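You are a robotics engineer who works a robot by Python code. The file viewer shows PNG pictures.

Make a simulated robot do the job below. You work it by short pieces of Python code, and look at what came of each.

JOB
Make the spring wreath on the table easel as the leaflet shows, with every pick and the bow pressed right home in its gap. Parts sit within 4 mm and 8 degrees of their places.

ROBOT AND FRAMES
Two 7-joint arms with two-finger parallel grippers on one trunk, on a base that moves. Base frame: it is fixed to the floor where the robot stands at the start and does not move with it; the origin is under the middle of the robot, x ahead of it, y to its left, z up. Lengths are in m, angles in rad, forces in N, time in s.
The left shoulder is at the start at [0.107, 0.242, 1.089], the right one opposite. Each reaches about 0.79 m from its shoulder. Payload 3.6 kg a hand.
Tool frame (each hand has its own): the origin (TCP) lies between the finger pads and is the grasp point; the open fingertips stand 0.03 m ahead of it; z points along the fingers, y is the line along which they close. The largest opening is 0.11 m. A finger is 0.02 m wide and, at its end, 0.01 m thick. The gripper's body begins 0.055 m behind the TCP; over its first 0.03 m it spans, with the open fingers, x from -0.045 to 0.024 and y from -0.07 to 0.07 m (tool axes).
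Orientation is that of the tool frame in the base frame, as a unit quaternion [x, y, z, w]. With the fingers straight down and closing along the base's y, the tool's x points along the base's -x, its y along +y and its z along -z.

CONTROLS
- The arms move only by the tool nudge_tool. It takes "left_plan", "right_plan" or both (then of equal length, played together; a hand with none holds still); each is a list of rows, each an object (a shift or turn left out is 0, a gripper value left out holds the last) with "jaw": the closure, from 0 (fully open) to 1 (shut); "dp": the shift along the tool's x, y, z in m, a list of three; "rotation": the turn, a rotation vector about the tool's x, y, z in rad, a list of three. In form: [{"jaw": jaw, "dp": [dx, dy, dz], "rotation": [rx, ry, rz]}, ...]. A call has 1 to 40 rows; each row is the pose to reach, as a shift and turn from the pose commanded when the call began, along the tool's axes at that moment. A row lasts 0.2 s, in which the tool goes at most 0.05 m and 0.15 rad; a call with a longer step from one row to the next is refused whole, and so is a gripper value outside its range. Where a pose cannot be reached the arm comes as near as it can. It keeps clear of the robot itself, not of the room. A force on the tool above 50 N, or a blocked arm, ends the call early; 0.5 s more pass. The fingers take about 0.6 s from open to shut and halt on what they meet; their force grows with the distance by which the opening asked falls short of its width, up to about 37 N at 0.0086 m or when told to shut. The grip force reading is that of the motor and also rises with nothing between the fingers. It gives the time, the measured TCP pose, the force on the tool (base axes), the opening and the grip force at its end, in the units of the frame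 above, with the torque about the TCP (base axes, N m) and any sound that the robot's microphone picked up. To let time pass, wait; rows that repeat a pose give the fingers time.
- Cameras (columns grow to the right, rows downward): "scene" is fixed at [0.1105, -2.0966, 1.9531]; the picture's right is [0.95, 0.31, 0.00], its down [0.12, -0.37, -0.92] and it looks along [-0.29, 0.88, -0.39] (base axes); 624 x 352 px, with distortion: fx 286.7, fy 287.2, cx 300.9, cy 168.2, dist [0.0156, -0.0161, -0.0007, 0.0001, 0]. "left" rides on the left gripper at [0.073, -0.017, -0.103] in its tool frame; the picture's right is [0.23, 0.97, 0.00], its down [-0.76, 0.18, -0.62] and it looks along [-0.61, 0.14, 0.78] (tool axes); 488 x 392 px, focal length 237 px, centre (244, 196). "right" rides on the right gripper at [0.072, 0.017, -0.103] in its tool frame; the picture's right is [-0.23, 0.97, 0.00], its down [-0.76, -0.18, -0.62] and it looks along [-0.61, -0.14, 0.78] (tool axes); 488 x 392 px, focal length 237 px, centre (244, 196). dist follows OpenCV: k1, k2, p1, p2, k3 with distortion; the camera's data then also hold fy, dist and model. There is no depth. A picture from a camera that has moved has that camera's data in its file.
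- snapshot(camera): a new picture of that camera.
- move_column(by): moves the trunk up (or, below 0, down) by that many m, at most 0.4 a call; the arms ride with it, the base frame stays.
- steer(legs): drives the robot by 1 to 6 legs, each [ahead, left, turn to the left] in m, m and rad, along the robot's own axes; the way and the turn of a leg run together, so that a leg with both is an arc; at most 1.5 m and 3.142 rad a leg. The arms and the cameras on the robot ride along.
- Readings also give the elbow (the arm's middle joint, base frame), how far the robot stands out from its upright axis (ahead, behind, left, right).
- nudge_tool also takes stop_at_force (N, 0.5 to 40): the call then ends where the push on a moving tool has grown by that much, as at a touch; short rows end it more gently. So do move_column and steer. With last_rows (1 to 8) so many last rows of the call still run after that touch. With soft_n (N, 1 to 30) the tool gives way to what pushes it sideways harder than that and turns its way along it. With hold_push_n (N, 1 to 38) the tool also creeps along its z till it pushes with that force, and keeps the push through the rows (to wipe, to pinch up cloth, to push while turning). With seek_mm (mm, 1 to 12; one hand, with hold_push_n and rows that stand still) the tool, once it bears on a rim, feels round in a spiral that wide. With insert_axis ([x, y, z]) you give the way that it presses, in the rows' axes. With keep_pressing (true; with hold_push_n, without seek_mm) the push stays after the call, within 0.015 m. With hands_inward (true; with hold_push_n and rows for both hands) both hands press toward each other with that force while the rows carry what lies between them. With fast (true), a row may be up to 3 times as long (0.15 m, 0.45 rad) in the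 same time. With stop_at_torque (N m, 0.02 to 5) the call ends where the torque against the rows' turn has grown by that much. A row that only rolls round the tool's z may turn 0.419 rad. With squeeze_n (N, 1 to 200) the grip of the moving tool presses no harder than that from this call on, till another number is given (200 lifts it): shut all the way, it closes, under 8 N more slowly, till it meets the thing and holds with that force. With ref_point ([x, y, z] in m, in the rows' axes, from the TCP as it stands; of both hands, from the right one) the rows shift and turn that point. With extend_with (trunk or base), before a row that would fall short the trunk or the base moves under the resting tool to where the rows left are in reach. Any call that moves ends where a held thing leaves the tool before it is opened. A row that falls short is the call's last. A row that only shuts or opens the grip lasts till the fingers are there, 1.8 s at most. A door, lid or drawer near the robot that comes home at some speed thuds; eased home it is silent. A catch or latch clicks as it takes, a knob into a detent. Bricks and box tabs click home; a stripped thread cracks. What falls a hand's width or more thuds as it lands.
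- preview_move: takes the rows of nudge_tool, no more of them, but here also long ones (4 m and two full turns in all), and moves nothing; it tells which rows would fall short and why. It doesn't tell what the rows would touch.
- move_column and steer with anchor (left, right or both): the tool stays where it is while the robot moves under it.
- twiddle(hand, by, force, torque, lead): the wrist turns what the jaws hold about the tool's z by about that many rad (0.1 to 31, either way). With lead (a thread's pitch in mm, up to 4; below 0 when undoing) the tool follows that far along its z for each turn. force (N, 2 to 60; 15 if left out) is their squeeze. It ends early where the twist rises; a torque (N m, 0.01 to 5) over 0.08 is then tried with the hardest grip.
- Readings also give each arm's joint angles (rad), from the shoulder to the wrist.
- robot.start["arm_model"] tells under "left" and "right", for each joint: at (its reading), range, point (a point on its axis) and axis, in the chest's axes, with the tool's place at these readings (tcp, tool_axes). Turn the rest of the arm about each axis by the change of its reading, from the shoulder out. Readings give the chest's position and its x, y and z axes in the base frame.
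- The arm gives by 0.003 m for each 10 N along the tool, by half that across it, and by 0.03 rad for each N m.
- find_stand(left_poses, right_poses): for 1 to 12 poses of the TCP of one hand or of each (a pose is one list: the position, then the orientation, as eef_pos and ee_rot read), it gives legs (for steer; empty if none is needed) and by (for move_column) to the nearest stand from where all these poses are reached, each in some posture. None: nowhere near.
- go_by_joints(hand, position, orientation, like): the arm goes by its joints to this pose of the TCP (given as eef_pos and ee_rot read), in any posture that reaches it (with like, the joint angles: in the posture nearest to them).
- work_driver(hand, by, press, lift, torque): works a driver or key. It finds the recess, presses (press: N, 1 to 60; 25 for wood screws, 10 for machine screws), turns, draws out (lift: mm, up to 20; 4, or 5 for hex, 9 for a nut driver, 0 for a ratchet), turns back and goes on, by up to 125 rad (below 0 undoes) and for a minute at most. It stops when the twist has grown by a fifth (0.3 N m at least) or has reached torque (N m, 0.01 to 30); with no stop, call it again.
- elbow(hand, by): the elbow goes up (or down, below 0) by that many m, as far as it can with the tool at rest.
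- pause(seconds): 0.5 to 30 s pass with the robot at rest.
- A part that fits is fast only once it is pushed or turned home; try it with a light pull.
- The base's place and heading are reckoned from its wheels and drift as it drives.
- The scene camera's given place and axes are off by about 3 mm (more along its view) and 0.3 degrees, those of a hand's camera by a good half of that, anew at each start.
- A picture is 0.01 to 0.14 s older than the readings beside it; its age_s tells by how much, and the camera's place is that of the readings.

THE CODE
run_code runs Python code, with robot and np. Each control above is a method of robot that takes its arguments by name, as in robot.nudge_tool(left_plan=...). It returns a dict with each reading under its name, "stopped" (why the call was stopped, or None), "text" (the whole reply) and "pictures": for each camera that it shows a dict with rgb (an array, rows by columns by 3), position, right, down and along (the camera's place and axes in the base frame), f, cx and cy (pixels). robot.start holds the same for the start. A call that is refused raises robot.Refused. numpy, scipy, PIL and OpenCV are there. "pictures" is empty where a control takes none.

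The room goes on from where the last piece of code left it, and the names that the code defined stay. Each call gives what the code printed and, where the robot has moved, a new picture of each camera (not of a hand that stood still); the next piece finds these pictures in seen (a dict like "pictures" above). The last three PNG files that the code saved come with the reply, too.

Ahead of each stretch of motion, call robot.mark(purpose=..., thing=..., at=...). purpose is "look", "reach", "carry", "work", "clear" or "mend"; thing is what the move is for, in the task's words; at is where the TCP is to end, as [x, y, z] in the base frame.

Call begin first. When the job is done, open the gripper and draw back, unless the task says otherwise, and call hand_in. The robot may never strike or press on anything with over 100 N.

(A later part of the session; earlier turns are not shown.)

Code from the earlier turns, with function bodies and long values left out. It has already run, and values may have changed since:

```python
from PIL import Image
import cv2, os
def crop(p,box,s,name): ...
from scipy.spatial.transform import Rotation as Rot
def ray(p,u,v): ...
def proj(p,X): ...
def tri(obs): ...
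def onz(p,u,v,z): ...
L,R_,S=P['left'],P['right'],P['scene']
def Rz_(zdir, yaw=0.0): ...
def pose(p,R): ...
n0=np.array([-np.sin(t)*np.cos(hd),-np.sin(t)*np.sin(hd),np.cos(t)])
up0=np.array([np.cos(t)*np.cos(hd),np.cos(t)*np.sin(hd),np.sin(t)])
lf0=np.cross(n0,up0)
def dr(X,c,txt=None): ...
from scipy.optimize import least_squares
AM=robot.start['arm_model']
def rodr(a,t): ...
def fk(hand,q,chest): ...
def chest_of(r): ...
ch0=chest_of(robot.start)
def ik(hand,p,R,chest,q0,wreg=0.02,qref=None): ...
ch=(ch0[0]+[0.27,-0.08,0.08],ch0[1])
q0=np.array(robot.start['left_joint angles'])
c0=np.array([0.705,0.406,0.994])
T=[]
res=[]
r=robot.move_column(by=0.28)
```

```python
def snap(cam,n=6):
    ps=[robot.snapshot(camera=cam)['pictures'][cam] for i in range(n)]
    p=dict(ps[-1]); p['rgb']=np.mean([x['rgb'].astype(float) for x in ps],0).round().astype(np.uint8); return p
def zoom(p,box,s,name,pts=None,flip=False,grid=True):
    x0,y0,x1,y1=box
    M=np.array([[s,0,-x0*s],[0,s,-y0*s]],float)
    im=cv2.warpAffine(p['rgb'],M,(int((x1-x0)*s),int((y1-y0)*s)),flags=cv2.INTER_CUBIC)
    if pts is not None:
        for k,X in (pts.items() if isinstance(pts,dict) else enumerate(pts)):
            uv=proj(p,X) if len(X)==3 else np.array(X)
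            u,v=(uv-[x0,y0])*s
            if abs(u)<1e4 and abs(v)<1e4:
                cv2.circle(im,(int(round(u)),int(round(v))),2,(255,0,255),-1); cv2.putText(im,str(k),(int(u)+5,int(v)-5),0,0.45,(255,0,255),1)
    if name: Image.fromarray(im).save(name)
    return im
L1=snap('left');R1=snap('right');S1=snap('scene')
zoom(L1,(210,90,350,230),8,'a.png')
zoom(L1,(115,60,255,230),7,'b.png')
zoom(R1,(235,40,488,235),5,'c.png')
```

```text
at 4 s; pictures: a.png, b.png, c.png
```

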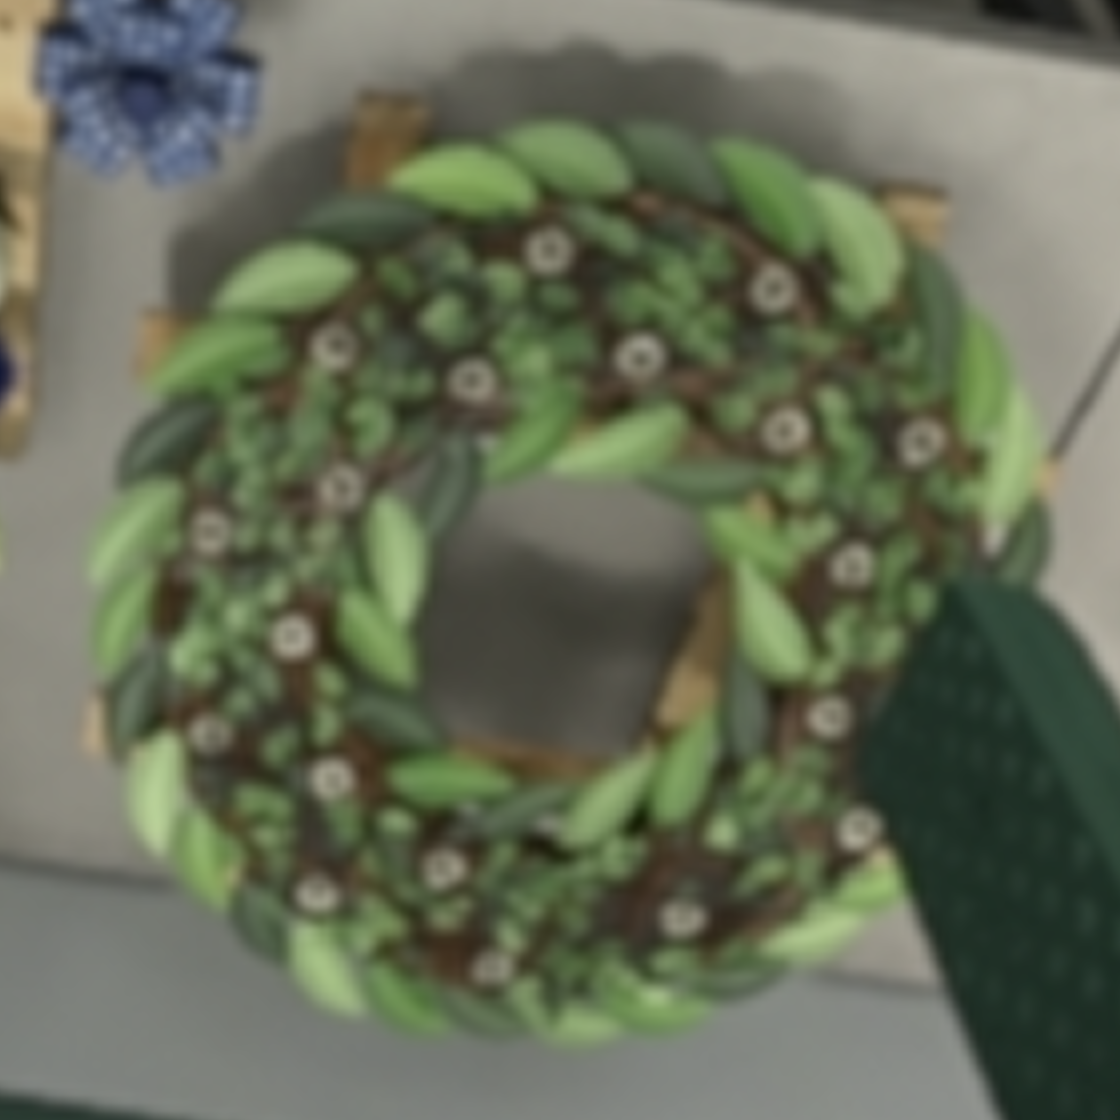

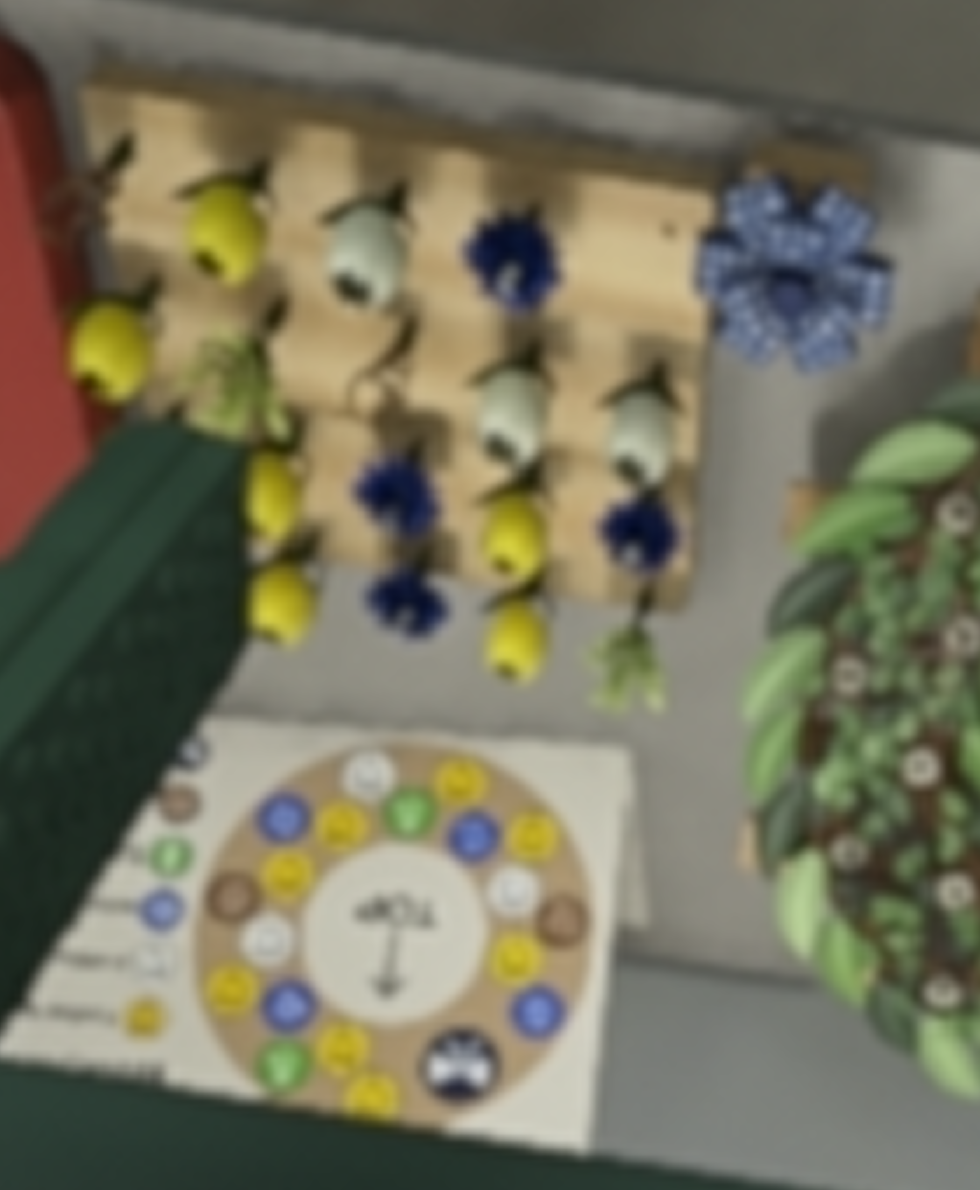

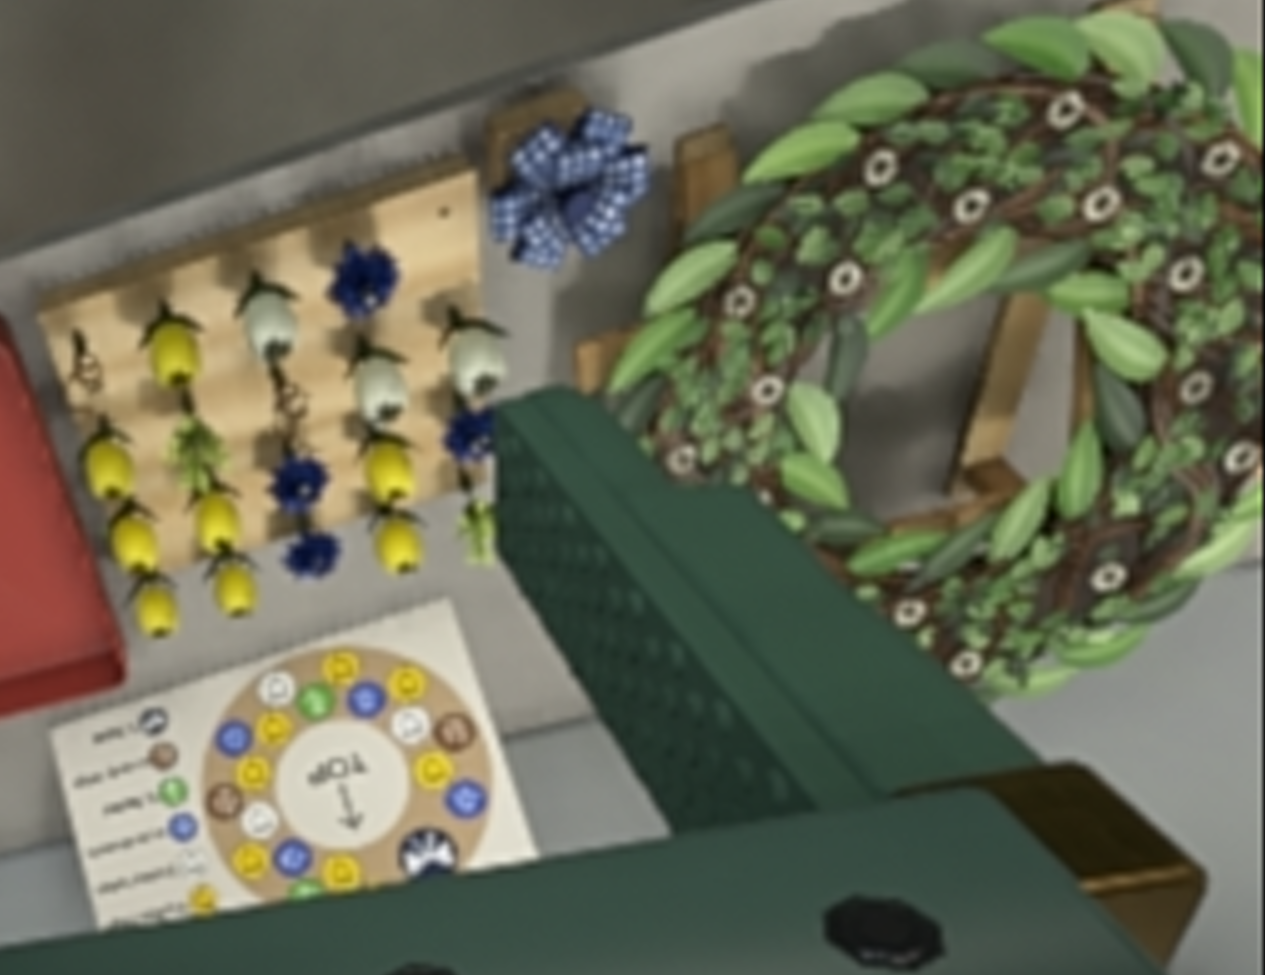

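```python
kind=dict(O0='Y',I0='Y',O1='G',I1='B',O2='Y',I2='W',O3='T',I3='Y',O4='B',I4='Y',O5='W',I5='G',O6='Y',I6='B',O7='Y',I7='W',O8='T',I8='Y',O9='B',bow='bow')
lh=dict(O0=(492,966),I0=(443,868),O1=(317,893),I1=(331,778),O2=(210,735),I2=(293,636),O3=(210,531),I3=(340,487),O4=(333,346),I4=(471,381),O5=(548,250),I5=(640,357),O6=(773,288),I6=(786,430),O7=(921,442),I7=(852,565),I8=(829,717),O9=(859,829),bow=(682,916))
rh=dict(O0=(966,664),I0=(909,611),O3=(682,458),I3=(767,389),O4=(739,301),I4=(845,278),O5=(880,167),I5=(971,206),O6=(1065,109),I6=(1100,204),O7=(1220,159),I7=(1185,274),I8=(1196,388),O9=(1241,458),bow=(1108,577))
lh={k:np.array(v)/8+[210,90] for k,v in lh.items()}; rh={k:np.array(v)/5+[235,40] for k,v in rh.items()}
H0={}
for k in rh:
    X,e=tri([(L1,*lh[k]),(R1,*rh[k])]); H0[k]=X; print(k,X,e)
A=np.array(list(H0.values())); m=A.mean(0); u,s,vt=np.linalg.svd(A-m); n0=vt[2]*np.sign(vt[2,2])
print(n0,np.degrees(np.arccos(n0[2])),np.arctan2(-n0[1],-n0[0]),(A-m)@n0)
def onpl(p,u,v,m,n):
    o,d=ray(p,u,v); return o+d*((m-o)@n)/(d@n)
for k in lh:
    if k not in H0: H0[k]=onpl(L1,*lh[k],m,n0); print(k,H0[k])
lb=lambda u,v:(L1,u/7+115,v/7+60)
rb=lambda u,v:(R1,u/5+235,v/5+40)
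print('empty',tri([lb(668,229),rb(444,212)]))
print('twig base',tri([lb(128,141),rb(79,336)]))
print('tw2 base',tri([lb(410,322),rb(274,368)]))
print('Y01 top',tri([lb(208,262),rb(180,381)]))
print('W02 top',tri([lb(350,290),rb(279,350)]))
print('W14 top',tri([lb(630,468),rb(485,383)]))
print('Y33 top',tri([lb(510,672),rb(404,568)]))
print('bow top',tri([lb(790,292),rb(577,208)]))
print('board corners',tri([lb(80,88),rb(40,310)]),tri([lb(712,190),rb(475,173)]))
print('legs',tri([(L1,136,8),(R1,190,57)]))
```

```text
O0 [0.8681 0.4151 1.0717] [array([ 0. , -0.1]), array([-0. ,  0.2])]
I0 [0.826  0.3752 1.047 ] [array([ 0.1, -0.2]), array([-0. ,  0.3])]
O3 [0.6944 0.218  0.9805] [array([ 0.1, -0.3]), array([-0. ,  0.3])]
I3 [0.6606 0.2735 0.9683] [array([ 0.1, -0.5]), array([-0. ,  0.5])]
O4 [0.6029 0.2541 0.9429] [array([ 0.1, -0.4]), array([-0. ,  0.5])]
I4 [0.6032 0.3208 0.9439] [array([ 0.1, -0.5]), array([-0. ,  0.6])]
O5 [0.5448 0.3389 0.9177] [array([ 0.1, -0.3]), array([-0.1,  0.4])]
I5 [0.5762 0.3941 0.9354] [array([ 0.1, -0.3]), array([-0.1,  0.4])]
O6 [0.5357 0.4442 0.918 ] [array([ 0.1, -0.4]), array([-0.1,  0.6])]
I6 [0.5926 0.4736 0.9406] [array([ 0.1, -0.3]), array([-0.1,  0.4])]
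O7 [0.5801 0.5363 0.9423] [array([ 0.2, -0.5]), array([-0.1,  0.7])]
I7 [0.6384 0.5249 0.9703] [array([ 0.1, -0.3]), array([-0.1,  0.4])]
I8 [0.7062 0.5402 1.0046] [array([ 0.1, -0.3]), array([-0. ,  0.4])]
O9 [0.7589 0.5792 1.0247] [array([ 0.1, -0.3]), array([-0. ,  0.4])]
bow [0.8228 0.5055 1.0517] [array([ 0., -0.]), array([-0.1,  0.1])]
[-0.4181 -0.038   0.9076] 24.826379298171172 0.09063099360708039 [ 0.0016 -0.0017 -0.001  -0.      0.0018  0.      0.      0.0008  0.     -0.0044  0.      0.0015  0.0038 -0.0015 -0.001 ]
O1 [0.8528 0.3144 1.0586]
I1 [0.7943 0.3058 1.0313]
O2 [0.7873 0.2408 1.0253]
I2 [0.7323 0.2692 1.0012]
empty (array([0.5347, 0.0791, 0.8571]), [array([ 0. , -0.2]), array([-0. ,  0.2])])
twig base (array([ 0.5549, -0.1886,  0.8677]), [array([-0. ,  0.1]), array([-0. , -0.1])])
tw2 base (array([ 0.617 , -0.0492,  0.8677]), [array([-0. ,  0.2]), array([-0.1, -0.2])])
Y01 top (array([ 0.5596, -0.1235,  0.9514]), [array([-0. ,  0.1]), array([-0. , -0.1])])
W02 top (array([ 0.551 , -0.0555,  0.958 ]), [array([ 0. , -0.3]), array([0. , 0.3])])
W14 top (array([0.6147, 0.0839, 0.9539]), [array([ 0. , -0.3]), array([-0. ,  0.3])])
Y33 top (array([0.7746, 0.0297, 0.9464]), [array([ 0. , -0.2]), array([-0. ,  0.3])])
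bow top (array([0.5195, 0.1467, 0.9213]), [array([-0.1,  0.2]), array([-0.1, -0.2])])
board corners (array([ 0.5366, -0.213 ,  0.857 ]), [array([ 0. , -0.8]), array([0.1, 0.7])]) (array([0.5095, 0.0985, 0.8599]), [array([-0.1,  0.3]), array([-0.1, -0.4])])
legs (array([ 0.7104, -0.6459, -0.4514]), [array([-0.1,  0.9]), array([-0.2, -0.7])])
at 4 s; pictures: none, as the robot has not moved
```

```python
for p,u,v in [(L,250,138),(L,293,150),(R_,480,262),(R_,517,250),(L,793,229),(L,830,234),(R_,1025,75),(R_,1075,55)]:
    print(onz(p,u/2.5,v/2.5,0))
print('scene legs',onz(S,310+530/5,95+768/5,0),onz(S,310+487/5,95+545/5,0))
print('wheels',onz(S,310+300/5,95+1005/5,0),onz(S,310+135/5,95+897/5,0), onz(S,310+357/5,95+960/5,0.1))
H0['O8']=H0['I7']+(H0['O3']-H0['I3'])-2*((H0['O3']-H0['I3'])@lf0)*lf0
print(H0['O8'])
up0=np.cross(np.cross(n0,[1,0,0]),n0); lf0=np.cross([0,0,1],-n0)*-1; lf0=np.cross([0,0,1.],np.array([-n0[0],-n0[1],0])); lf0/=np.linalg.norm(lf0); up0=np.cross(lf0,n0); print(up0,lf0)
bx_=np.array([np.cos(0.08),np.sin(0.08),0]); by_=np.array([-np.sin(0.08),np.cos(0.08),0])
G0={(r,c):np.array([0.5347,0.0791,0.857])+bx_*0.074*r+by_*0.067*(c-4) for r in range(4) for c in range(5)}
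zoom(R1,(235,40,365,175),8,'a.png',pts={'%d%d'%k:v for k,v in G0.items()})
T=[]
for k,X in H0.items():
    for h in (0.04,0.13): T.append((X+h*n0,-n0))
for k,X in G0.items():
    for z in (0.08,0.17): T.append((X+[0,0,z],np.array([0,0,-1.])))
T.append((np.array([0.52,0.147,0.92]),np.array([0,0,-1.])))
W=np.array([p-0.19*z for p,z in T])
res=[]
for sx in np.arange(0.25,0.45,0.01):
  for sy in np.arange(0.05,0.3,0.01):
    for sz in np.arange(1.2,1.5,0.02):
        ds=np.linalg.norm(W-[sx,sy,sz],axis=1)
        res.append((min(ds.min()-0.22,0.60-ds.max()),sx,sy,sz,ds.min(),ds.max()))
res.sort(reverse=True)
for r in res[:12]: print(np.round(r,3))
for r in [x for x in res if abs(x[3]-1.38)<0.005 and x[1]<0.365][:6]: print(np.round(r,3))
```

```text
[ 0.5903 -0.5289  0.    ]
[ 0.5924 -0.4451  0.    ]
[ 0.5931 -0.5362  0.    ]
[ 0.5873 -0.4447  0.    ]
[0.4958 0.6254 0.    ]
[0.4864 0.7103 0.    ]
[0.5011 0.617  0.    ]
[0.4893 0.7035 0.    ]
scene legs [0.4994 0.6316 0.    ] [0.4279 1.5962 0.    ]
wheels [ 0.0999 -0.1596  0.    ] [-0.2184  0.0025  0.    ] [ 0.1822 -0.1322  0.1   ]
[0.663  0.5851 0.9825]
[0.9039 0.0821 0.4199] [-0.0905  0.9959  0.    ]
[0.032 0.42  0.11  1.46  0.254 0.568]
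[0.032 0.44  0.11  1.48  0.26  0.568]
[0.032 0.44  0.12  1.48  0.256 0.568]
[0.031 0.4   0.11  1.44  0.252 0.569]
[0.031 0.42  0.12  1.46  0.251 0.568]
[0.029 0.43  0.11  1.46  0.249 0.563]
[0.029 0.4   0.12  1.44  0.249 0.57 ]
[0.028 0.43  0.1   1.46  0.253 0.572]
[0.028 0.43  0.11  1.48  0.264 0.572]
[0.028 0.41  0.11  1.46  0.26  0.572]
[0.028 0.44  0.1   1.46  0.248 0.568]
[0.027 0.41  0.1   1.44  0.25  0.573]
[0.016 0.35  0.1   1.38  0.236 0.584]
[0.016 0.34  0.11  1.38  0.236 0.581]
[0.014 0.36  0.09  1.38  0.238 0.586]
[0.013 0.33  0.11  1.38  0.241 0.587]
[0.011 0.36  0.1   1.38  0.231 0.578]
[0.011 0.34  0.1   1.38  0.241 0.589]
at 4 s; pictures: a.png
```

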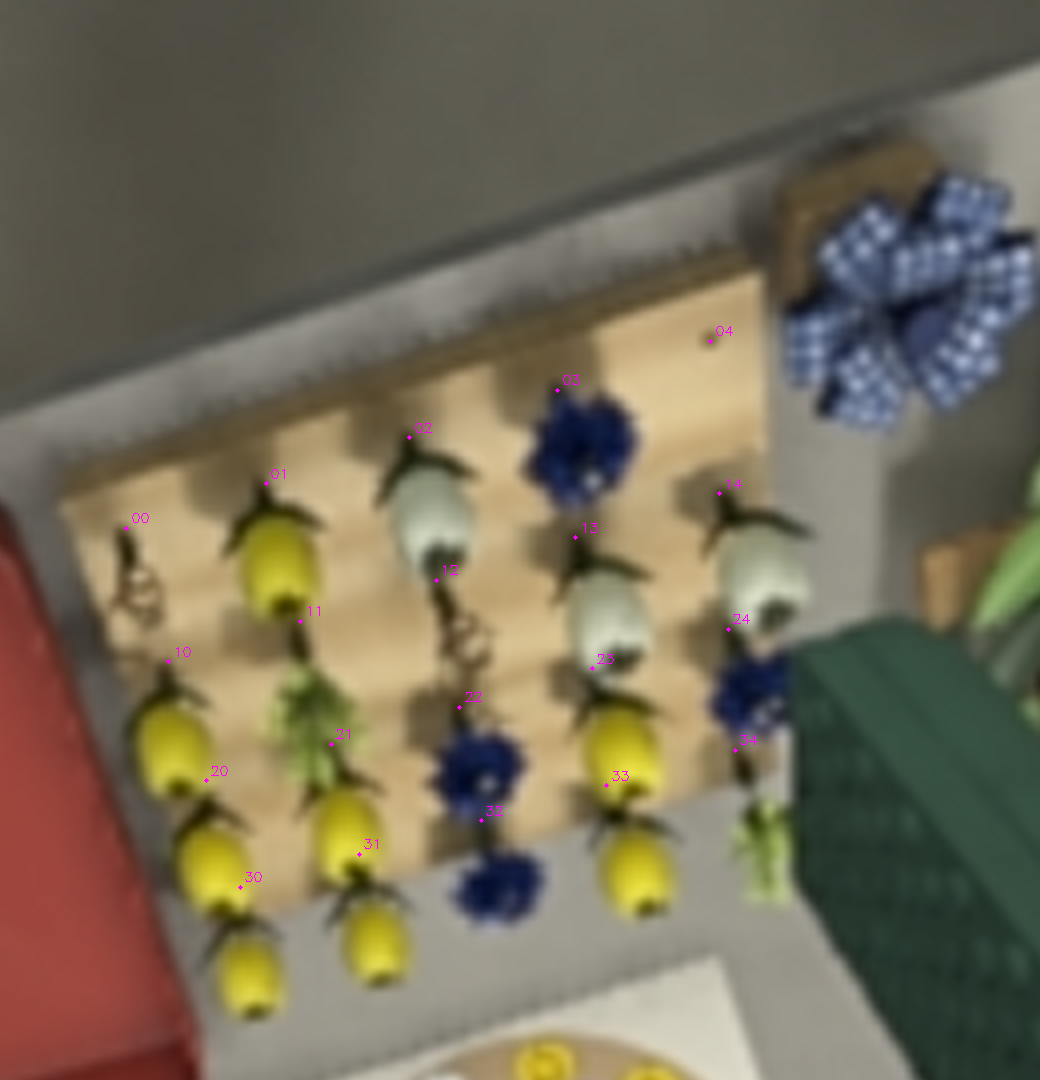

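```python
ch1=chest_of(r if isinstance(r,dict) else robot.snapshot(camera='scene')) if False else (np.array([0.012,0.0006,1.3728]),np.array([[0.9995,0,-0.0324],[0,1,0],[0.0324,0,0.9995]]).T)
def chest_at(bx,by,th,dz=0):
    Rb=Rot.from_euler('z',th).as_matrix(); return (np.array([bx,by,dz])+Rb@ch1[0],Rb@ch1[1])
for st in [(0.28,-0.115,-0.26,0),(0.28,-0.115,-0.26,0.04)]:
  ch=chest_at(*st); print(st)
  for yaw in (1.2,2.2):
    q=np.array([1.2,0.8,-1.2,1.8,-2,1.5,-1.]); out=[]
    for k,X in H0.items():
        for h in (0.05,0.13):
            q,e,mg=ik('left',X+h*n0,Rz_(-n0,yaw),ch,q,wreg=0.05)
        out.append('%s %.2f %.2f'%(k,e,mg))
        if k in('O0','O5','O7','O9'): print('   ',k,np.round(q,2),np.round(fk('left',q,ch)[2][3],2))
    for k in [(0,0),(3,0),(3,4),(0,3),(1,4)]:
        for h in (0.17,0.08):
            q,e,mg=ik('left',G0[k]+[0,0,h],Rz_((0,0,-1),yaw),ch,q,wreg=0.05)
        out.append('%s %.2f %.2f'%(k,e,mg)); print('   ',k,np.round(q,2),np.round(fk('left',q,ch)[2][3],2))
    print(yaw,out)
```

```text
(0.28, -0.115, -0.26, 0)
    O0 [ 0.18  1.89 -0.55  1.58 -1.57  0.9  -2.03] [0.46 0.4  1.46]
    O5 [ 1.35  2.46 -2.3   2.39 -2.7   0.57 -1.43] [0.21 0.38 1.41]
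    O7 [-0.25  2.04 -1.55  1.69 -1.56 -0.8  -1.12] [0.48 0.38 1.48]
    O9 [-0.56  2.15 -1.08  1.23 -2.09 -0.84 -0.22] [0.53 0.35 1.49]
    (0, 0) [-1.15  2.57  0.59  2.33 -2.13  0.53 -0.01] [0.66 0.2  1.45]
    (3, 0) [-1.15  2.57  0.58  1.94 -1.73  0.48 -0.55] [0.66 0.2  1.45]
    (3, 4) [-1.15  2.57  0.15  1.84 -1.53  0.32 -0.82] [0.66 0.21 1.45]
    (0, 3) [-1.15  2.57  0.22  2.4  -2.55  0.54  0.23] [0.66 0.2  1.45]
    (1, 4) [-1.15  2.57  0.09  2.23 -2.52  0.42  0.16] [0.66 0.21 1.44]
1.2 ['O0 0.00 0.67', 'I0 0.00 0.60', 'O3 0.07 0.00', 'I3 0.01 0.01', 'O4 0.24 0.00', 'I4 0.01 0.07', 'O5 0.01 0.11', 'I5 0.00 0.23', 'O6 0.00 0.27', 'I6 0.00 0.45', 'O7 0.00 0.52', 'I7 0.00 0.42', 'I8 0.00 0.37', 'O9 0.00 0.42', 'bow 0.00 0.24', 'O1 0.02 0.00', 'I1 0.00 0.39', 'O2 0.00 0.25', 'I2 0.00 0.14', 'O8 0.00 0.50', '(0, 0) 1.97 0.00', '(3, 0) 1.87 0.00', '(3, 4) 0.57 0.00', '(0, 3) 0.93 0.00', '(1, 4) 0.53 0.00']
    O0 [ 0.18  1.89 -0.55  1.58 -1.57  0.89 -1.03] [0.46 0.4  1.46]
    O5 [ 1.35  2.46 -2.3   2.39 -2.7   0.57 -0.43] [0.21 0.38 1.41]
    O7 [-0.25  2.04 -1.55  1.69 -1.56 -0.8  -0.12] [0.48 0.38 1.48]
    O9 [-0.56  2.15 -1.08  1.23 -2.09 -0.84  0.78] [0.53 0.35 1.49]
    (0, 0) [-1.15  2.57  0.59  2.33 -2.13  0.53  0.99] [0.66 0.2  1.45]
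    (3, 0) [-1.15  2.57  0.58  1.94 -1.73  0.48  0.45] [0.66 0.2  1.45]
    (3, 4) [-1.15  2.57  0.15  1.84 -1.53  0.32  0.18] [0.66 0.21 1.45]
    (0, 3) [-1.15  2.57  0.22  2.4  -2.55  0.54  1.23] [0.66 0.2  1.45]
    (1, 4) [-1.15  2.57  0.09  2.23 -2.52  0.42  1.16] [0.66 0.21 1.44]
2.2 ['O0 0.00 0.67', 'I0 0.00 0.61', 'O3 0.07 0.00', 'I3 0.01 0.01', 'O4 0.24 0.00', 'I4 0.01 0.07', 'O5 0.01 0.11', 'I5 0.00 0.23', 'O6 0.00 0.27', 'I6 0.00 0.45', 'O7 0.00 0.52', 'I7 0.00 0.42', 'I8 0.00 0.37', 'O9 0.00 0.42', 'bow 0.00 0.24', 'O1 0.02 0.00', 'I1 0.00 0.39', 'O2 0.00 0.25', 'I2 0.00 0.14', 'O8 0.00 0.50', '(0, 0) 1.97 0.00', '(3, 0) 1.87 0.00', '(3, 4) 0.57 0.00', '(0, 3) 0.93 0.00', '(1, 4) 0.53 0.00']
(0.28, -0.115, -0.26, 0.04)
    O0 [ 0.05  1.86 -0.53  1.56 -1.56  0.77 -1.98] [0.47 0.4  1.49]
    O5 [ 1.54  2.46 -2.46  2.3  -2.76  0.6  -1.5 ] [0.2  0.37 1.4 ]
    O7 [-0.25  1.93 -1.52  1.62 -1.54 -0.74 -1.19] [0.47 0.4  1.49]
    O9 [-0.62  2.06 -0.98  1.19 -2.14 -0.77 -0.26] [0.53 0.37 1.5 ]
    (0, 0) [-1.15  2.57  0.52  2.32 -2.18  0.47  0.03] [0.66 0.2  1.49]
    (3, 0) [-1.15  2.57  0.52  1.95 -1.77  0.42 -0.49] [0.66 0.2  1.49]
    (3, 4) [-1.15  2.57  0.1   1.86 -1.63  0.25 -0.69] [0.66 0.21 1.48]
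    (0, 3) [-1.15  2.57  0.17  2.36 -2.59  0.45  0.27] [0.66 0.21 1.49]
    (1, 4) [-1.15  2.57  0.05  2.2  -2.56  0.34  0.22] [0.66 0.21 1.48]
1.2 ['O0 0.00 0.70', 'I0 0.00 0.61', 'O3 0.05 0.00', 'I3 0.01 0.01', 'O4 0.11 0.00', 'I4 0.01 0.11', 'O5 0.01 0.10', 'I5 0.00 0.26', 'O6 0.00 0.24', 'I6 0.00 0.57', 'O7 0.00 0.64', 'I7 0.00 0.54', 'I8 0.00 0.47', 'O9 0.00 0.51', 'bow 0.00 0.31', 'O1 0.00 0.60', 'I1 0.00 0.43', 'O2 0.00 0.29', 'I2 0.00 0.20', 'O8 0.00 0.60', '(0, 0) 2.24 0.00', '(3, 0) 2.15 0.00', '(3, 4) 0.93 0.00', '(0, 3) 1.26 0.00', '(1, 4) 0.89 0.00']
    O0 [ 0.07  1.85 -0.54  1.56 -1.57  0.78 -0.98] [0.47 0.4  1.49]
    O5 [ 1.54  2.46 -2.46  2.3  -2.76  0.6  -0.5 ] [0.2  0.37 1.4 ]
    O7 [-0.25  1.93 -1.52  1.62 -1.54 -0.74 -0.19] [0.47 0.4  1.49]
    O9 [-0.62  2.06 -0.98  1.19 -2.14 -0.77  0.74] [0.53 0.37 1.5 ]
    (0, 0) [-1.15  2.57  0.52  2.32 -2.18  0.47  1.03] [0.66 0.2  1.49]
    (3, 0) [-1.15  2.57  0.52  1.95 -1.77  0.42  0.51] [0.66 0.2  1.49]
    (3, 4) [-1.15  2.57  0.1   1.86 -1.63  0.25  0.31] [0.66 0.21 1.48]
    (0, 3) [-1.15  2.57  0.17  2.36 -2.59  0.45  1.27] [0.66 0.21 1.49]
    (1, 4) [-1.15  2.57  0.05  2.2  -2.56  0.34  1.22] [0.66 0.21 1.48]
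2.2 ['O0 0.00 0.71', 'I0 0.00 0.62', 'O3 0.05 0.00', 'I3 0.01 0.01', 'O4 0.11 0.00', 'I4 0.01 0.11', 'O5 0.01 0.11', 'I5 0.00 0.26', 'O6 0.00 0.24', 'I6 0.00 0.57', 'O7 0.00 0.64', 'I7 0.00 0.54', 'I8 0.00 0.47', 'O9 0.00 0.51', 'bow 0.00 0.31', 'O1 0.00 0.60', 'I1 0.00 0.43', 'O2 0.00 0.29', 'I2 0.00 0.20', 'O8 0.00 0.60', '(0, 0) 2.24 0.00', '(3, 0) 2.15 0.00', '(3, 4) 0.93 0.00', '(0, 3) 1.26 0.00', '(1, 4) 0.89 0.00']
at 4 s; pictures: none, as the robot has not moved
```

```python
def swivel(pts):
    s,e,w=pts[1],pts[3],pts[5]; a=(w-s)/np.linalg.norm(w-s)
    dn=np.array([0,0,-1.]); dn=dn-(dn@a)*a; dn/=np.linalg.norm(dn); ou=np.cross(a,dn)
    return np.arctan2((e-s)@ou,(e-s)@dn)
def iks(hand,p,R,chest,q0,sw):
    rg=np.array(AM[hand]['range']); Rm=R.as_matrix()
    def f(q):
        pp,RR,pts=fk(hand,q,chest)
        return np.r_[(pp-p)*10,Rot.from_matrix(RR@Rm.T).as_rotvec()*2,swivel(pts)-sw]
    s=least_squares(f,q0,max_nfev=40,method='lm')
    q=(s.x+np.pi)%(2*np.pi)-np.pi
    return q,np.linalg.norm(s.fun),np.min(np.minimum(q-rg[:,0],rg[:,1]-q)[:6])
ch=chest_at(0.28,-0.115,-0.26,0.02)
print(swivel(fk('left',q0,ch0)[2]))
tg=[(k,H0[k]+h*n0,-n0) for k,h in [('O0',0.13),('O5',0.05),('O4',0.13),('O7',0.05),('O9',0.05),('O2',0.13)]]+[(k,G0[k]+[0,0,h],(0,0,-1)) for k,h in [((0,0),0.17),((3,0),0.08),((1,4),0.17),((0,3),0.17)]]
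for k,p,z in tg:
    print(k)
    for sw in (0.6,1.1,1.6):
        o=[]
        for qi in ([0.5,0.8,-0.8,1.8,-2.4,1.4,-1.],[0.5,0.8,-0.8,1.8,0,-1.4,0.]):
            q,e,mg=iks('left',p,Rz_(z,1.57),ch,np.array(qi),sw); o.append('%s e%.2f m%.2f'%(np.round(q,1),e,mg))
        print('  ',sw,o,np.round(fk('left',q,ch)[2][3],2))
```

```text
1.942642968435123
O0
   0.6 ['[ 0.2  0.9  0.6  1.6 -3.1  2.1 -2.5] e0.00 m-0.25', '[-2.9  2.2 -2.6  1.6 -3.1  2.1 -2.5] e0.00 m-1.80'] [0.49 0.34 1.22]
   1.1 ['[-0.2  1.2  0.5  1.6 -2.5  1.7 -2. ] e0.00 m0.32', '[ 3.   1.9 -2.6  1.6 -2.5  1.7 -2. ] e0.00 m-0.06'] [0.45 0.4  1.29]
   1.6 ['[ 1.8  1.7 -1.9  1.6 -2.1  1.3 -1.8] e0.00 m0.70', '[ 1.8  1.7 -1.9  1.6  1.8 -1.3  2.1] e0.00 m0.70'] [0.45 0.42 1.38]
O5
   0.6 ['[-0.5 -0.1  1.1  2.1 -3.   1.7 -2.8] e0.00 m-0.14', '[ 2.7 -3.  -2.1  2.1  1.1 -1.7  1.4] e0.00 m-2.61'] [0.23 0.13 1.11]
   1.1 ['[-0.8  0.1  0.8  2.1 -2.8  1.3 -2.3] e0.00 m0.11', '[ 2.3  3.  -2.3  2.1  1.1 -1.3  1.6] e0.00 m-0.46'] [0.18 0.22 1.17]
   1.6 ['[-1.1  0.4  0.6  2.1 -2.7  0.9 -1.8] e0.00 m0.05', '[ 2.   2.7 -2.5  2.1  1.  -0.9  1.9] e0.00 m-0.13'] [0.18 0.32 1.25]
O4
   0.6 ['[-0.6 -0.1  0.8  2.6  3.   2.  -2.5] e0.00 m-0.18', '[ 2.6 -3.1 -2.3  2.6  1.2 -2.   2. ] e0.00 m-2.69'] [0.21 0.16 1.13]
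   1.1 ['[-0.9  0.3  0.7  2.6 -3.   1.6 -1.9] e0.00 m-0.16', '[-0.9  0.3  0.7  2.6  1.1 -1.6  2.2] e0.00 m-0.05'] [0.18 0.27 1.2 ]
   1.6 ['[-1.2  0.7  0.6  2.6 -3.   1.3 -1.3] e0.00 m-0.10', '[ 1.9  2.5 -2.5  2.6  0.9 -1.3  2.5] e0.00 m-0.05'] [0.21 0.36 1.3 ]
O7
   0.6 ['[-0.4  0.4  1.3  1.4 -2.8  1.7 -3. ] e0.00 m0.04', '[ 2.8  2.5  1.2 -1.1 -1.8 -1.5  1. ] e0.00 m-1.09'] [0.32 0.29 1.14]
   1.1 ['[-0.7  0.6  1.   1.4 -2.4  1.3 -2.7] e0.00 m0.44', '[ 2.4  2.6 -2.1  1.4 -2.4  1.3 -2.7] e0.00 m-0.01'] [0.27 0.33 1.2 ]
   1.6 ['[ 2.1  2.4 -2.3  1.4 -1.9  0.9 -2.4] e0.00 m0.17', '[ 2.3  2.3  0.7 -1.1 -1.2 -0.9  0.9] e0.00 m-1.09'] [0.26 0.38 1.27]
O9
   0.6 ['[ 0.   0.9  0.9  0.9 -2.8  1.6 -2.8] e0.00 m0.08', '[-3.1  2.2 -2.3  0.9  1.3 -1.6  1.3] e0.00 m-1.97'] [0.46 0.36 1.23]
   1.1 ['[-0.3  1.1  0.6  0.9 -2.3  1.4 -2.6] e0.00 m0.58', '[ 2.9  2.  -2.5  0.9 -2.3  1.4 -2.6] e0.00 m0.07'] [0.43 0.39 1.27]
   1.6 ['[-0.6  1.3  0.5  0.9 -1.8  1.1 -2.5] e0.00 m0.56', '[ 2.6  1.9 -2.6  0.9 -1.8  1.1 -2.5] e0.00 m-0.08'] [0.43 0.41 1.32]
O2
   0.6 ['[-0.   0.6  0.4  2.2  2.8  2.4 -2.2] e0.00 m0.03', '[-0.   0.6  0.4  2.2  1.5 -2.4  2.8] e0.00 m0.27'] [0.43 0.29 1.14]
   1.1 ['[-0.3  1.   0.4  2.2 -2.9  1.9 -1.6] e0.00 m-0.04', '[-0.3  1.   0.4  2.2  1.5 -1.9  2.8] e0.00 m0.27'] [0.42 0.38 1.24]
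   1.6 ['[-1.   1.4  0.8  2.2 -2.6  1.4 -1.1] e0.00 m0.20', '[ 2.2  1.7 -2.4  2.2  1.4 -1.4  2.9] e0.00 m0.18'] [0.44 0.42 1.36]
(0, 0)
   0.6 ['[ 0.6  0.1 -1.1  1.9  2.7  2.6 -1.1] e0.00 m0.20', '[ 0.6  0.1 -1.1  1.9  2.7  2.6 -1.1] e0.00 m0.20'] [0.54 0.09 1.13]
   1.1 ['[ 0.9  0.2 -1.5  1.9 -2.9  2.1 -0.4] e0.00 m-0.05', '[-2.2  2.9  1.6  1.9  1.6 -2.1 -2.1] e0.00 m-1.05'] [0.62 0.09 1.2 ]
   1.6 ['[ 1.3  0.2 -1.9  1.9 -2.4  1.6  0.1] e0.00 m0.45', '[ 1.3  0.2 -1.9  1.9  1.6 -1.6 -2.2] e0.00 m0.59'] [0.67 0.06 1.3 ]
(3, 0)
   0.6 ['[ 0.8  0.  -0.8  1.   3.1  1.8 -1.3] e0.00 m-0.23', '[ 0.8  0.  -0.8  1.   3.1  1.8 -1.3] e0.00 m-0.23'] [0.58 0.04 1.17]
   1.1 ['[ 1.   0.1 -1.3  1.  -2.7  1.6 -1. ] e0.00 m0.18', '[ 1.   0.1 -1.3  1.  -2.7  1.6 -1. ] e0.00 m0.18'] [0.62 0.06 1.21]
   1.6 ['[ 1.2  0.1 -1.8  1.  -2.2  1.3 -0.8] e0.00 m0.55', '[ 1.2  0.1 -1.8  1.  -2.2  1.3 -0.8] e0.00 m0.55'] [0.65 0.05 1.26]
(1, 4)
   0.6 ['[-0.1  0.5 -0.1  2.3  2.5  2.7 -2. ] e0.00 m0.16', '[-0.1  0.5 -0.1  2.3  1.7 -2.7 -2.8] e0.00 m0.16'] [0.4  0.26 1.12]
   1.1 ['[ 0.1  0.9 -0.5  2.3 -3.1  2.1 -1.2] e0.00 m-0.20', '[ 0.1  0.9 -0.5  2.3  1.5 -2.1 -2.9] e0.00 m0.20'] [0.47 0.34 1.19]
   1.6 ['[ 0.8  1.2 -1.4  2.3 -2.7  1.6 -0.6] e0.00 m0.20', '[ 0.8  1.2 -1.4  2.3  1.4 -1.6 -2.8] e0.00 m0.20'] [0.54 0.36 1.3 ]
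(0, 3)
   0.6 ['[-0.   0.6 -0.6  2.4  2.5  2.7 -1.5] e0.00 m0.07', '[-0.   0.6 -0.6  2.4  1.6 -2.7 -2.4] e0.00 m0.07'] [0.42 0.26 1.12]
   1.1 ['[ 0.4  0.9 -1.1  2.4  3.1  2.1 -0.7] e0.00 m-0.28', '[ 0.4  0.9 -1.1  2.4  1.5 -2.1 -2.4] e0.00 m0.07'] [0.53 0.3  1.2 ]
   1.6 ['[ 1.2  0.9 -1.9  2.4 -2.8  1.6 -0.1] e0.00 m0.07', '[-2.   2.2  1.2  2.4  1.4 -1.6 -2.3] e0.00 m-0.82'] [0.62 0.28 1.29]
at 4 s; pictures: none, as the robot has not moved
```

```python
gk={(0,0):'T',(0,1):'Y',(0,2):'W',(0,3):'B',(1,0):'Y',(1,1):'G',(1,2):'T',(1,3):'W',(1,4):'W',(2,0):'Y',(2,1):'Y',(2,2):'B',(2,3):'Y',(2,4):'B',(3,0):'Y',(3,1):'Y',(3,2):'B',(3,3):'Y',(3,4):'G'}
A1=dict(O5=(0,2),O4=(0,3),I4=(0,1),I2=(1,4),O3=(0,0),I5=(1,1),I3=(1,0),I6=(2,4),O6=(2,3),I7=(1,3))
A2=dict(O8=(1,2),O7=(2,0),I8=(2,1),O9=(2,2),O0=(3,0),I0=(3,1),O2=(3,3),I1=(3,2),O1=(3,4))
for a in (A1,A2):
    for k,g in a.items(): assert kind[k]==gk[g]
def opt(a,bow,szs):
    T=[(H0[k]+h*n0,-n0) for k in list(a)+(['bow'] if bow else []) for h in (0.04,0.13)]+[(G0[g]+[0,0,z],np.array([0,0,-1.])) for g in a.values() for z in (0.06,0.17)]
    if bow:T.append((np.array([0.52,0.147,1.0]),np.array([0,0,-1.])))
    W=np.array([p-0.19*z for p,z in T]); res=[]
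    for sz in szs:
        res=[]
        for sx in np.arange(0.15,0.42,0.01):
            for sy in np.arange(-0.05,0.3,0.01):
                ds=np.linalg.norm(W-[sx,sy,sz],axis=1)
                res.append((min(ds.min()-0.23,0.60-ds.max()),sx,sy,sz,ds.min(),ds.max()))
        res.sort(reverse=True); print(np.round(res[0],3))
opt(A1,False,(1.25,1.3,1.373,1.42)); print(); opt(A2,True,(1.25,1.3,1.373,1.42))
```

```text
[0.063 0.21  0.1   1.25  0.296 0.537]
[0.06  0.22  0.1   1.3   0.294 0.54 ]
[0.059 0.26  0.1   1.373 0.289 0.539]
[0.059 0.3   0.1   1.42  0.289 0.538]

[0.009 0.29  0.12  1.25  0.239 0.585]
[0.01  0.3   0.11  1.3   0.249 0.59 ]
[0.023 0.35  0.11  1.373 0.253 0.576]
[0.032 0.4   0.11  1.42  0.262 0.565]
at 4 s; pictures: none, as the robot has not moved
```

```python
import itertools
hk=list(H0); gl=list(gk)
def marg(sh):
    mh={};mg={}
    for k in hk:
        ds=[np.linalg.norm(H0[k]+(h+0.19)*n0-sh) for h in (0.04,0.13)]; mh[k]=min(min(ds)-0.23,0.60-max(ds))
    for g in gl:
        ds=[np.linalg.norm(G0[g]+[0,0,0.19+z]-sh) for z in (0.06,0.17)]; mg[g]=min(min(ds)-0.23,0.60-max(ds))
    ds=[np.linalg.norm(np.array([0.52,0.147,0.19+z])-sh) for z in (0.92,0.99)]; mg['bow']=min(min(ds)-0.23,0.60-max(ds))
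    return np.array([mh[k] for k in hk]),np.array([mg[g] for g in gl+['bow']])
hkind=np.array([kind[k] for k in hk]); gkind=np.array([gk[g] for g in gl]+['bow'])
SH=[np.array([x,y,1.373]) for x in np.arange(0.22,0.39,0.02) for y in np.arange(-0.04,0.28,0.02)]
MM=[marg(s) for s in SH]
def feas(a,b,t):
    ha,ga=a[0]>=t,a[1]>=t; hb,gb=b[0]>=t,b[1]>=t
    if not ((ha|hb).all() and (ga|gb).all()): return False
    for kd in 'YWBGT':
        h=hkind==kd; g=gkind==kd
        if max((h&~hb).sum(),(g&~gb).sum())>min((h&ha).sum(),(g&ga).sum()): return False
    h=hkind=='bow'; g=gkind=='bow'
    return (ha[h][0] and ga[g][0]) or (hb[h][0] and gb[g][0])
for t in (0.08,0.07,0.06,0.05):
    ok=[(i,j) for i in range(len(SH)) for j in range(i) if feas(MM[i],MM[j],t)]
    print(t,len(ok),[(SH[i][:2].round(2).tolist(),SH[j][:2].round(2).tolist()) for i,j in ok[:14]])
```

```text
0.08 0 []
0.07 0 []
0.06 0 []
0.05 22 [([0.34, 0.0], [0.32, 0.2]), ([0.34, 0.0], [0.32, 0.22]), ([0.34, 0.02], [0.32, 0.2]), ([0.34, 0.02], [0.32, 0.22]), ([0.34, 0.26], [0.34, 0.0]), ([0.34, 0.26], [0.34, 0.02]), ([0.36, -0.02], [0.32, 0.2]), ([0.36, -0.02], [0.32, 0.22]), ([0.36, 0.0], [0.32, 0.2]), ([0.36, 0.0], [0.32, 0.22]), ([0.36, 0.0], [0.34, 0.26]), ([0.36, 0.02], [0.32, 0.2]), ([0.36, 0.02], [0.32, 0.22]), ([0.36, 0.02], [0.34, 0.26])]
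at 4 s; pictures: none, as the robot has not moved
```

```python
from scipy.optimize import linear_sum_assignment
stR=(0.28,-0.22,-0.15); stL=(0.255,-0.025,-0.15)
shs=[fk('left',q0,chest_at(*s))[2][1] for s in (stR,stL)]; print(shs)
mR,mL=marg(shs[0]),marg(shs[1])
C=np.full((20,20),1e6); ST=np.zeros((20,20),int)
for i in range(20):
    for j in range(20):
        if hkind[i]==gkind[j]:
            c=[np.exp(-m_[0][i]/0.02)+np.exp(-m_[1][j]/0.02) for m_ in (mR,mL)]; C[i,j]=min(c); ST[i,j]=np.argmin(c)
ii,jj=linear_sum_assignment(C)
for i,j in sorted(zip(ii,jj),key=lambda x:ST[x]):
    m_=(mR,mL)[ST[i,j]]; print('RL'[ST[i,j]],hk[i],kind[hk[i]],(gl+['bow'])[j],round(m_[0][i],3),round(m_[1][j],3), '| other',round((mL,mR)[ST[i,j]][0][i],3),round((mL,mR)[ST[i,j]][1][j],3))
ch=chest_at(*stR)
for nm,p,z in [('look',np.array([0.66,-0.03,1.12]),(0,0,-1)),('00',G0[(0,0)]+[0,0,0.08],(0,0,-1)),('30',G0[(3,0)]+[0,0,0.08],(0,0,-1)),('O4',H0['O4']+0.1*n0,-n0),('O1',H0['O1']+0.1*n0,-n0),('O5',H0['O5']+0.1*n0,-n0)]:
    for sw in (0.8,1.2):
        q,e,mg=iks('left',p,Rz_(z,0.0),ch,np.array([0.2,0.8,-0.5,2.0,1.4,-1.8,1.5]),sw); print(nm,sw,np.round(q,2),round(e,3),round(mg,2),np.round(fk('left',q,ch)[2][3],2))
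```

```text
[array([0.3473, 0.0149, 1.3724]), array([0.3223, 0.2099, 1.3724])]
R I0 Y (2, 0) 0.067 0.116 | other 0.148 -0.004
R O3 T (0, 0) 0.074 0.1 | other 0.029 0.068
R I3 Y (3, 1) 0.095 0.085 | other 0.01 -0.009
R O4 B (2, 2) 0.063 0.153 | other -0.025 0.079
R I4 Y (2, 1) 0.117 0.143 | other -0.005 0.04
R O5 W (1, 4) 0.128 0.082 | other -0.01 0.119
R I5 G (3, 4) 0.145 0.106 | other 0.026 0.079
R O6 Y (1, 0) 0.104 0.148 | other 0.057 0.035
R O1 G (1, 1) 0.087 0.113 | other 0.143 0.083
R I1 B (3, 2) 0.131 0.101 | other 0.122 0.027
R O2 Y (3, 0) 0.148 0.062 | other 0.107 -0.05
R I2 W (1, 3) 0.128 0.079 | other 0.062 0.152
L O0 Y (0, 1) 0.101 0.118 | other 0.015 0.06
L I6 B (2, 4) 0.089 0.137 | other 0.076 0.147
L O7 Y (2, 3) 0.136 0.112 | other 0.025 0.144
L I7 W (0, 2) 0.141 0.149 | other 0.028 0.031
L I8 Y (3, 3) 0.14 0.056 | other -0.001 0.108
L O9 B (0, 3) 0.085 0.103 | other -0.054 0.018
L bow bow bow 0.092 0.053 | other -0.023 0.06
L O8 T (1, 2) 0.124 0.125 | other -0.03 0.09
look 0.8 [ 0.55  0.72 -0.51  2.21  2.62 -3.14  2.66] 0.069 -0.28 [0.52 0.19 1.17]
look 1.2 [ 0.85  0.94 -0.91  2.21  2.08 -2.31  2.08] 0.0 0.3 [0.54 0.23 1.25]
00 0.8 [ 0.5   0.43 -1.24  1.97  1.31 -2.1   2.16] 0.0 0.54 [0.5  0.1  1.11]
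00 1.2 [ 0.86  0.47 -1.63  1.97  1.35 -1.79  2.27] 0.0 0.54 [0.57 0.1  1.17]
30 0.8 [ 0.76  0.23 -0.92  1.2   1.29 -1.89  1.44] 0.0 0.64 [0.57 0.03 1.15]
30 1.2 [ 0.96  0.33 -1.31  1.2   1.5  -1.65  1.49] 0.0 0.73 [0.6  0.05 1.2 ]
O4 0.8 [-0.58  0.33  0.86  2.25  1.34 -1.82  0.33] 0.0 0.27 [0.22 0.16 1.13]
O4 1.2 [-0.86  0.56  0.79  2.25  1.29 -1.46  0.44] 0.0 0.27 [0.19 0.22 1.2 ]
O1 0.8 [ 0.34  0.98  0.21  1.48  1.49 -1.89  0.54] 0.0 0.97 [0.46 0.26 1.22]
O1 1.2 [ 0.29  1.24 -0.05  1.48  1.62 -1.57  0.55] 0.0 1.04 [0.45 0.3  1.28]
O5 0.8 [-0.59  0.27  1.11  2.    1.46 -1.76 -0.06] 0.0 0.52 [0.21 0.15 1.13]
O5 1.2 [-0.89  0.43  0.98  2.    1.46 -1.39 -0.02] 0.0 0.27 [0.17 0.2  1.19]
at 4 s; pictures: none, as the robot has not moved
```

```python
robot.mark(purpose='reach',thing='picks on the board',at=[0.50,-0.09,1.61])
r=robot.steer(legs=[[0.29,-0.205,-0.15]])
print(r['text'])
```

```text
t: 7.2
left_eef_pos: [0.4943, -0.0948, 1.6078]
left_ee_rot: [0.071, 0.993, -0.011, 0.091]
left_ft_force: [0.5, 0.3, -0.5]
left_torque: [-0.02, 0.02, 0.01]
left_gripper_width: 0.11
left_grip_force: 0.1
left_joint angles: [2.958, 0.611, -1.7, 1.651, -1.609, 2.634, -3.004]
left_elbow: [0.4241, 0.1479, 1.6372]
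right_eef_pos: [0.4455, -0.4205, 1.6067]
right_ee_rot: [0.075, 0.993, -0.006, 0.09]
right_ft_force: [0.9, 0.2, 0.4]
right_torque: [0.0, 0.0, 0.02]
right_gripper_width: 0.11
right_grip_force: 0.1
right_joint angles: [2.96, 0.613, -1.702, 1.656, -1.618, 2.644, -3.019]
right_elbow: [0.3039, -0.6355, 1.6361]
trunk travel left (down, up): [-0.486, 0.277]
robot x, y, heading: [0.272, -0.2257, -0.152]
stands out: [0.25, 0.309, 0.465, 0.465]
chest position: [0.2829, -0.2302, 1.3724]
chest axes: [[0.9883, -0.149, -0.0323], [0.1491, 0.9888, -0.0001], [0.032, -0.0048, 0.9995]]
at 7 s; pictures: scene, right, left
```

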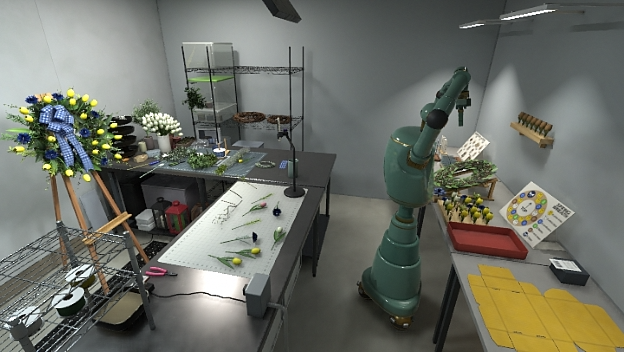

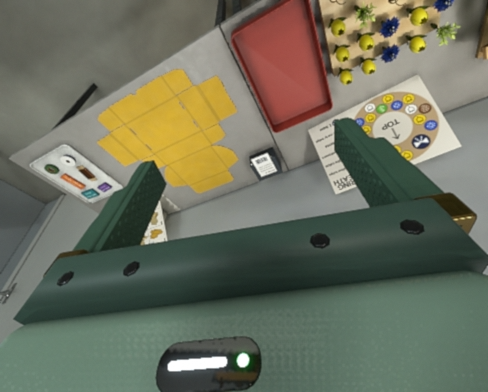

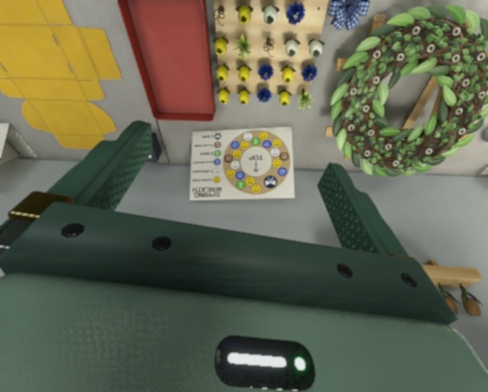

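```python
L2=snap('left',8);R2=snap('right',8)
im=zoom(L2,(183,120,303,206),9,None); Image.fromarray(im[::-1,::-1]).save('a.png')
zoom(L2,(322,0,488,182),6,'b.png',pts=H0)
zoom(L2,(205,0,375,120),7,'c.png',pts={'%d%d'%k:v for k,v in G0.items()})
```

```text
at 7 s; pictures: a.png, b.png, c.png
```

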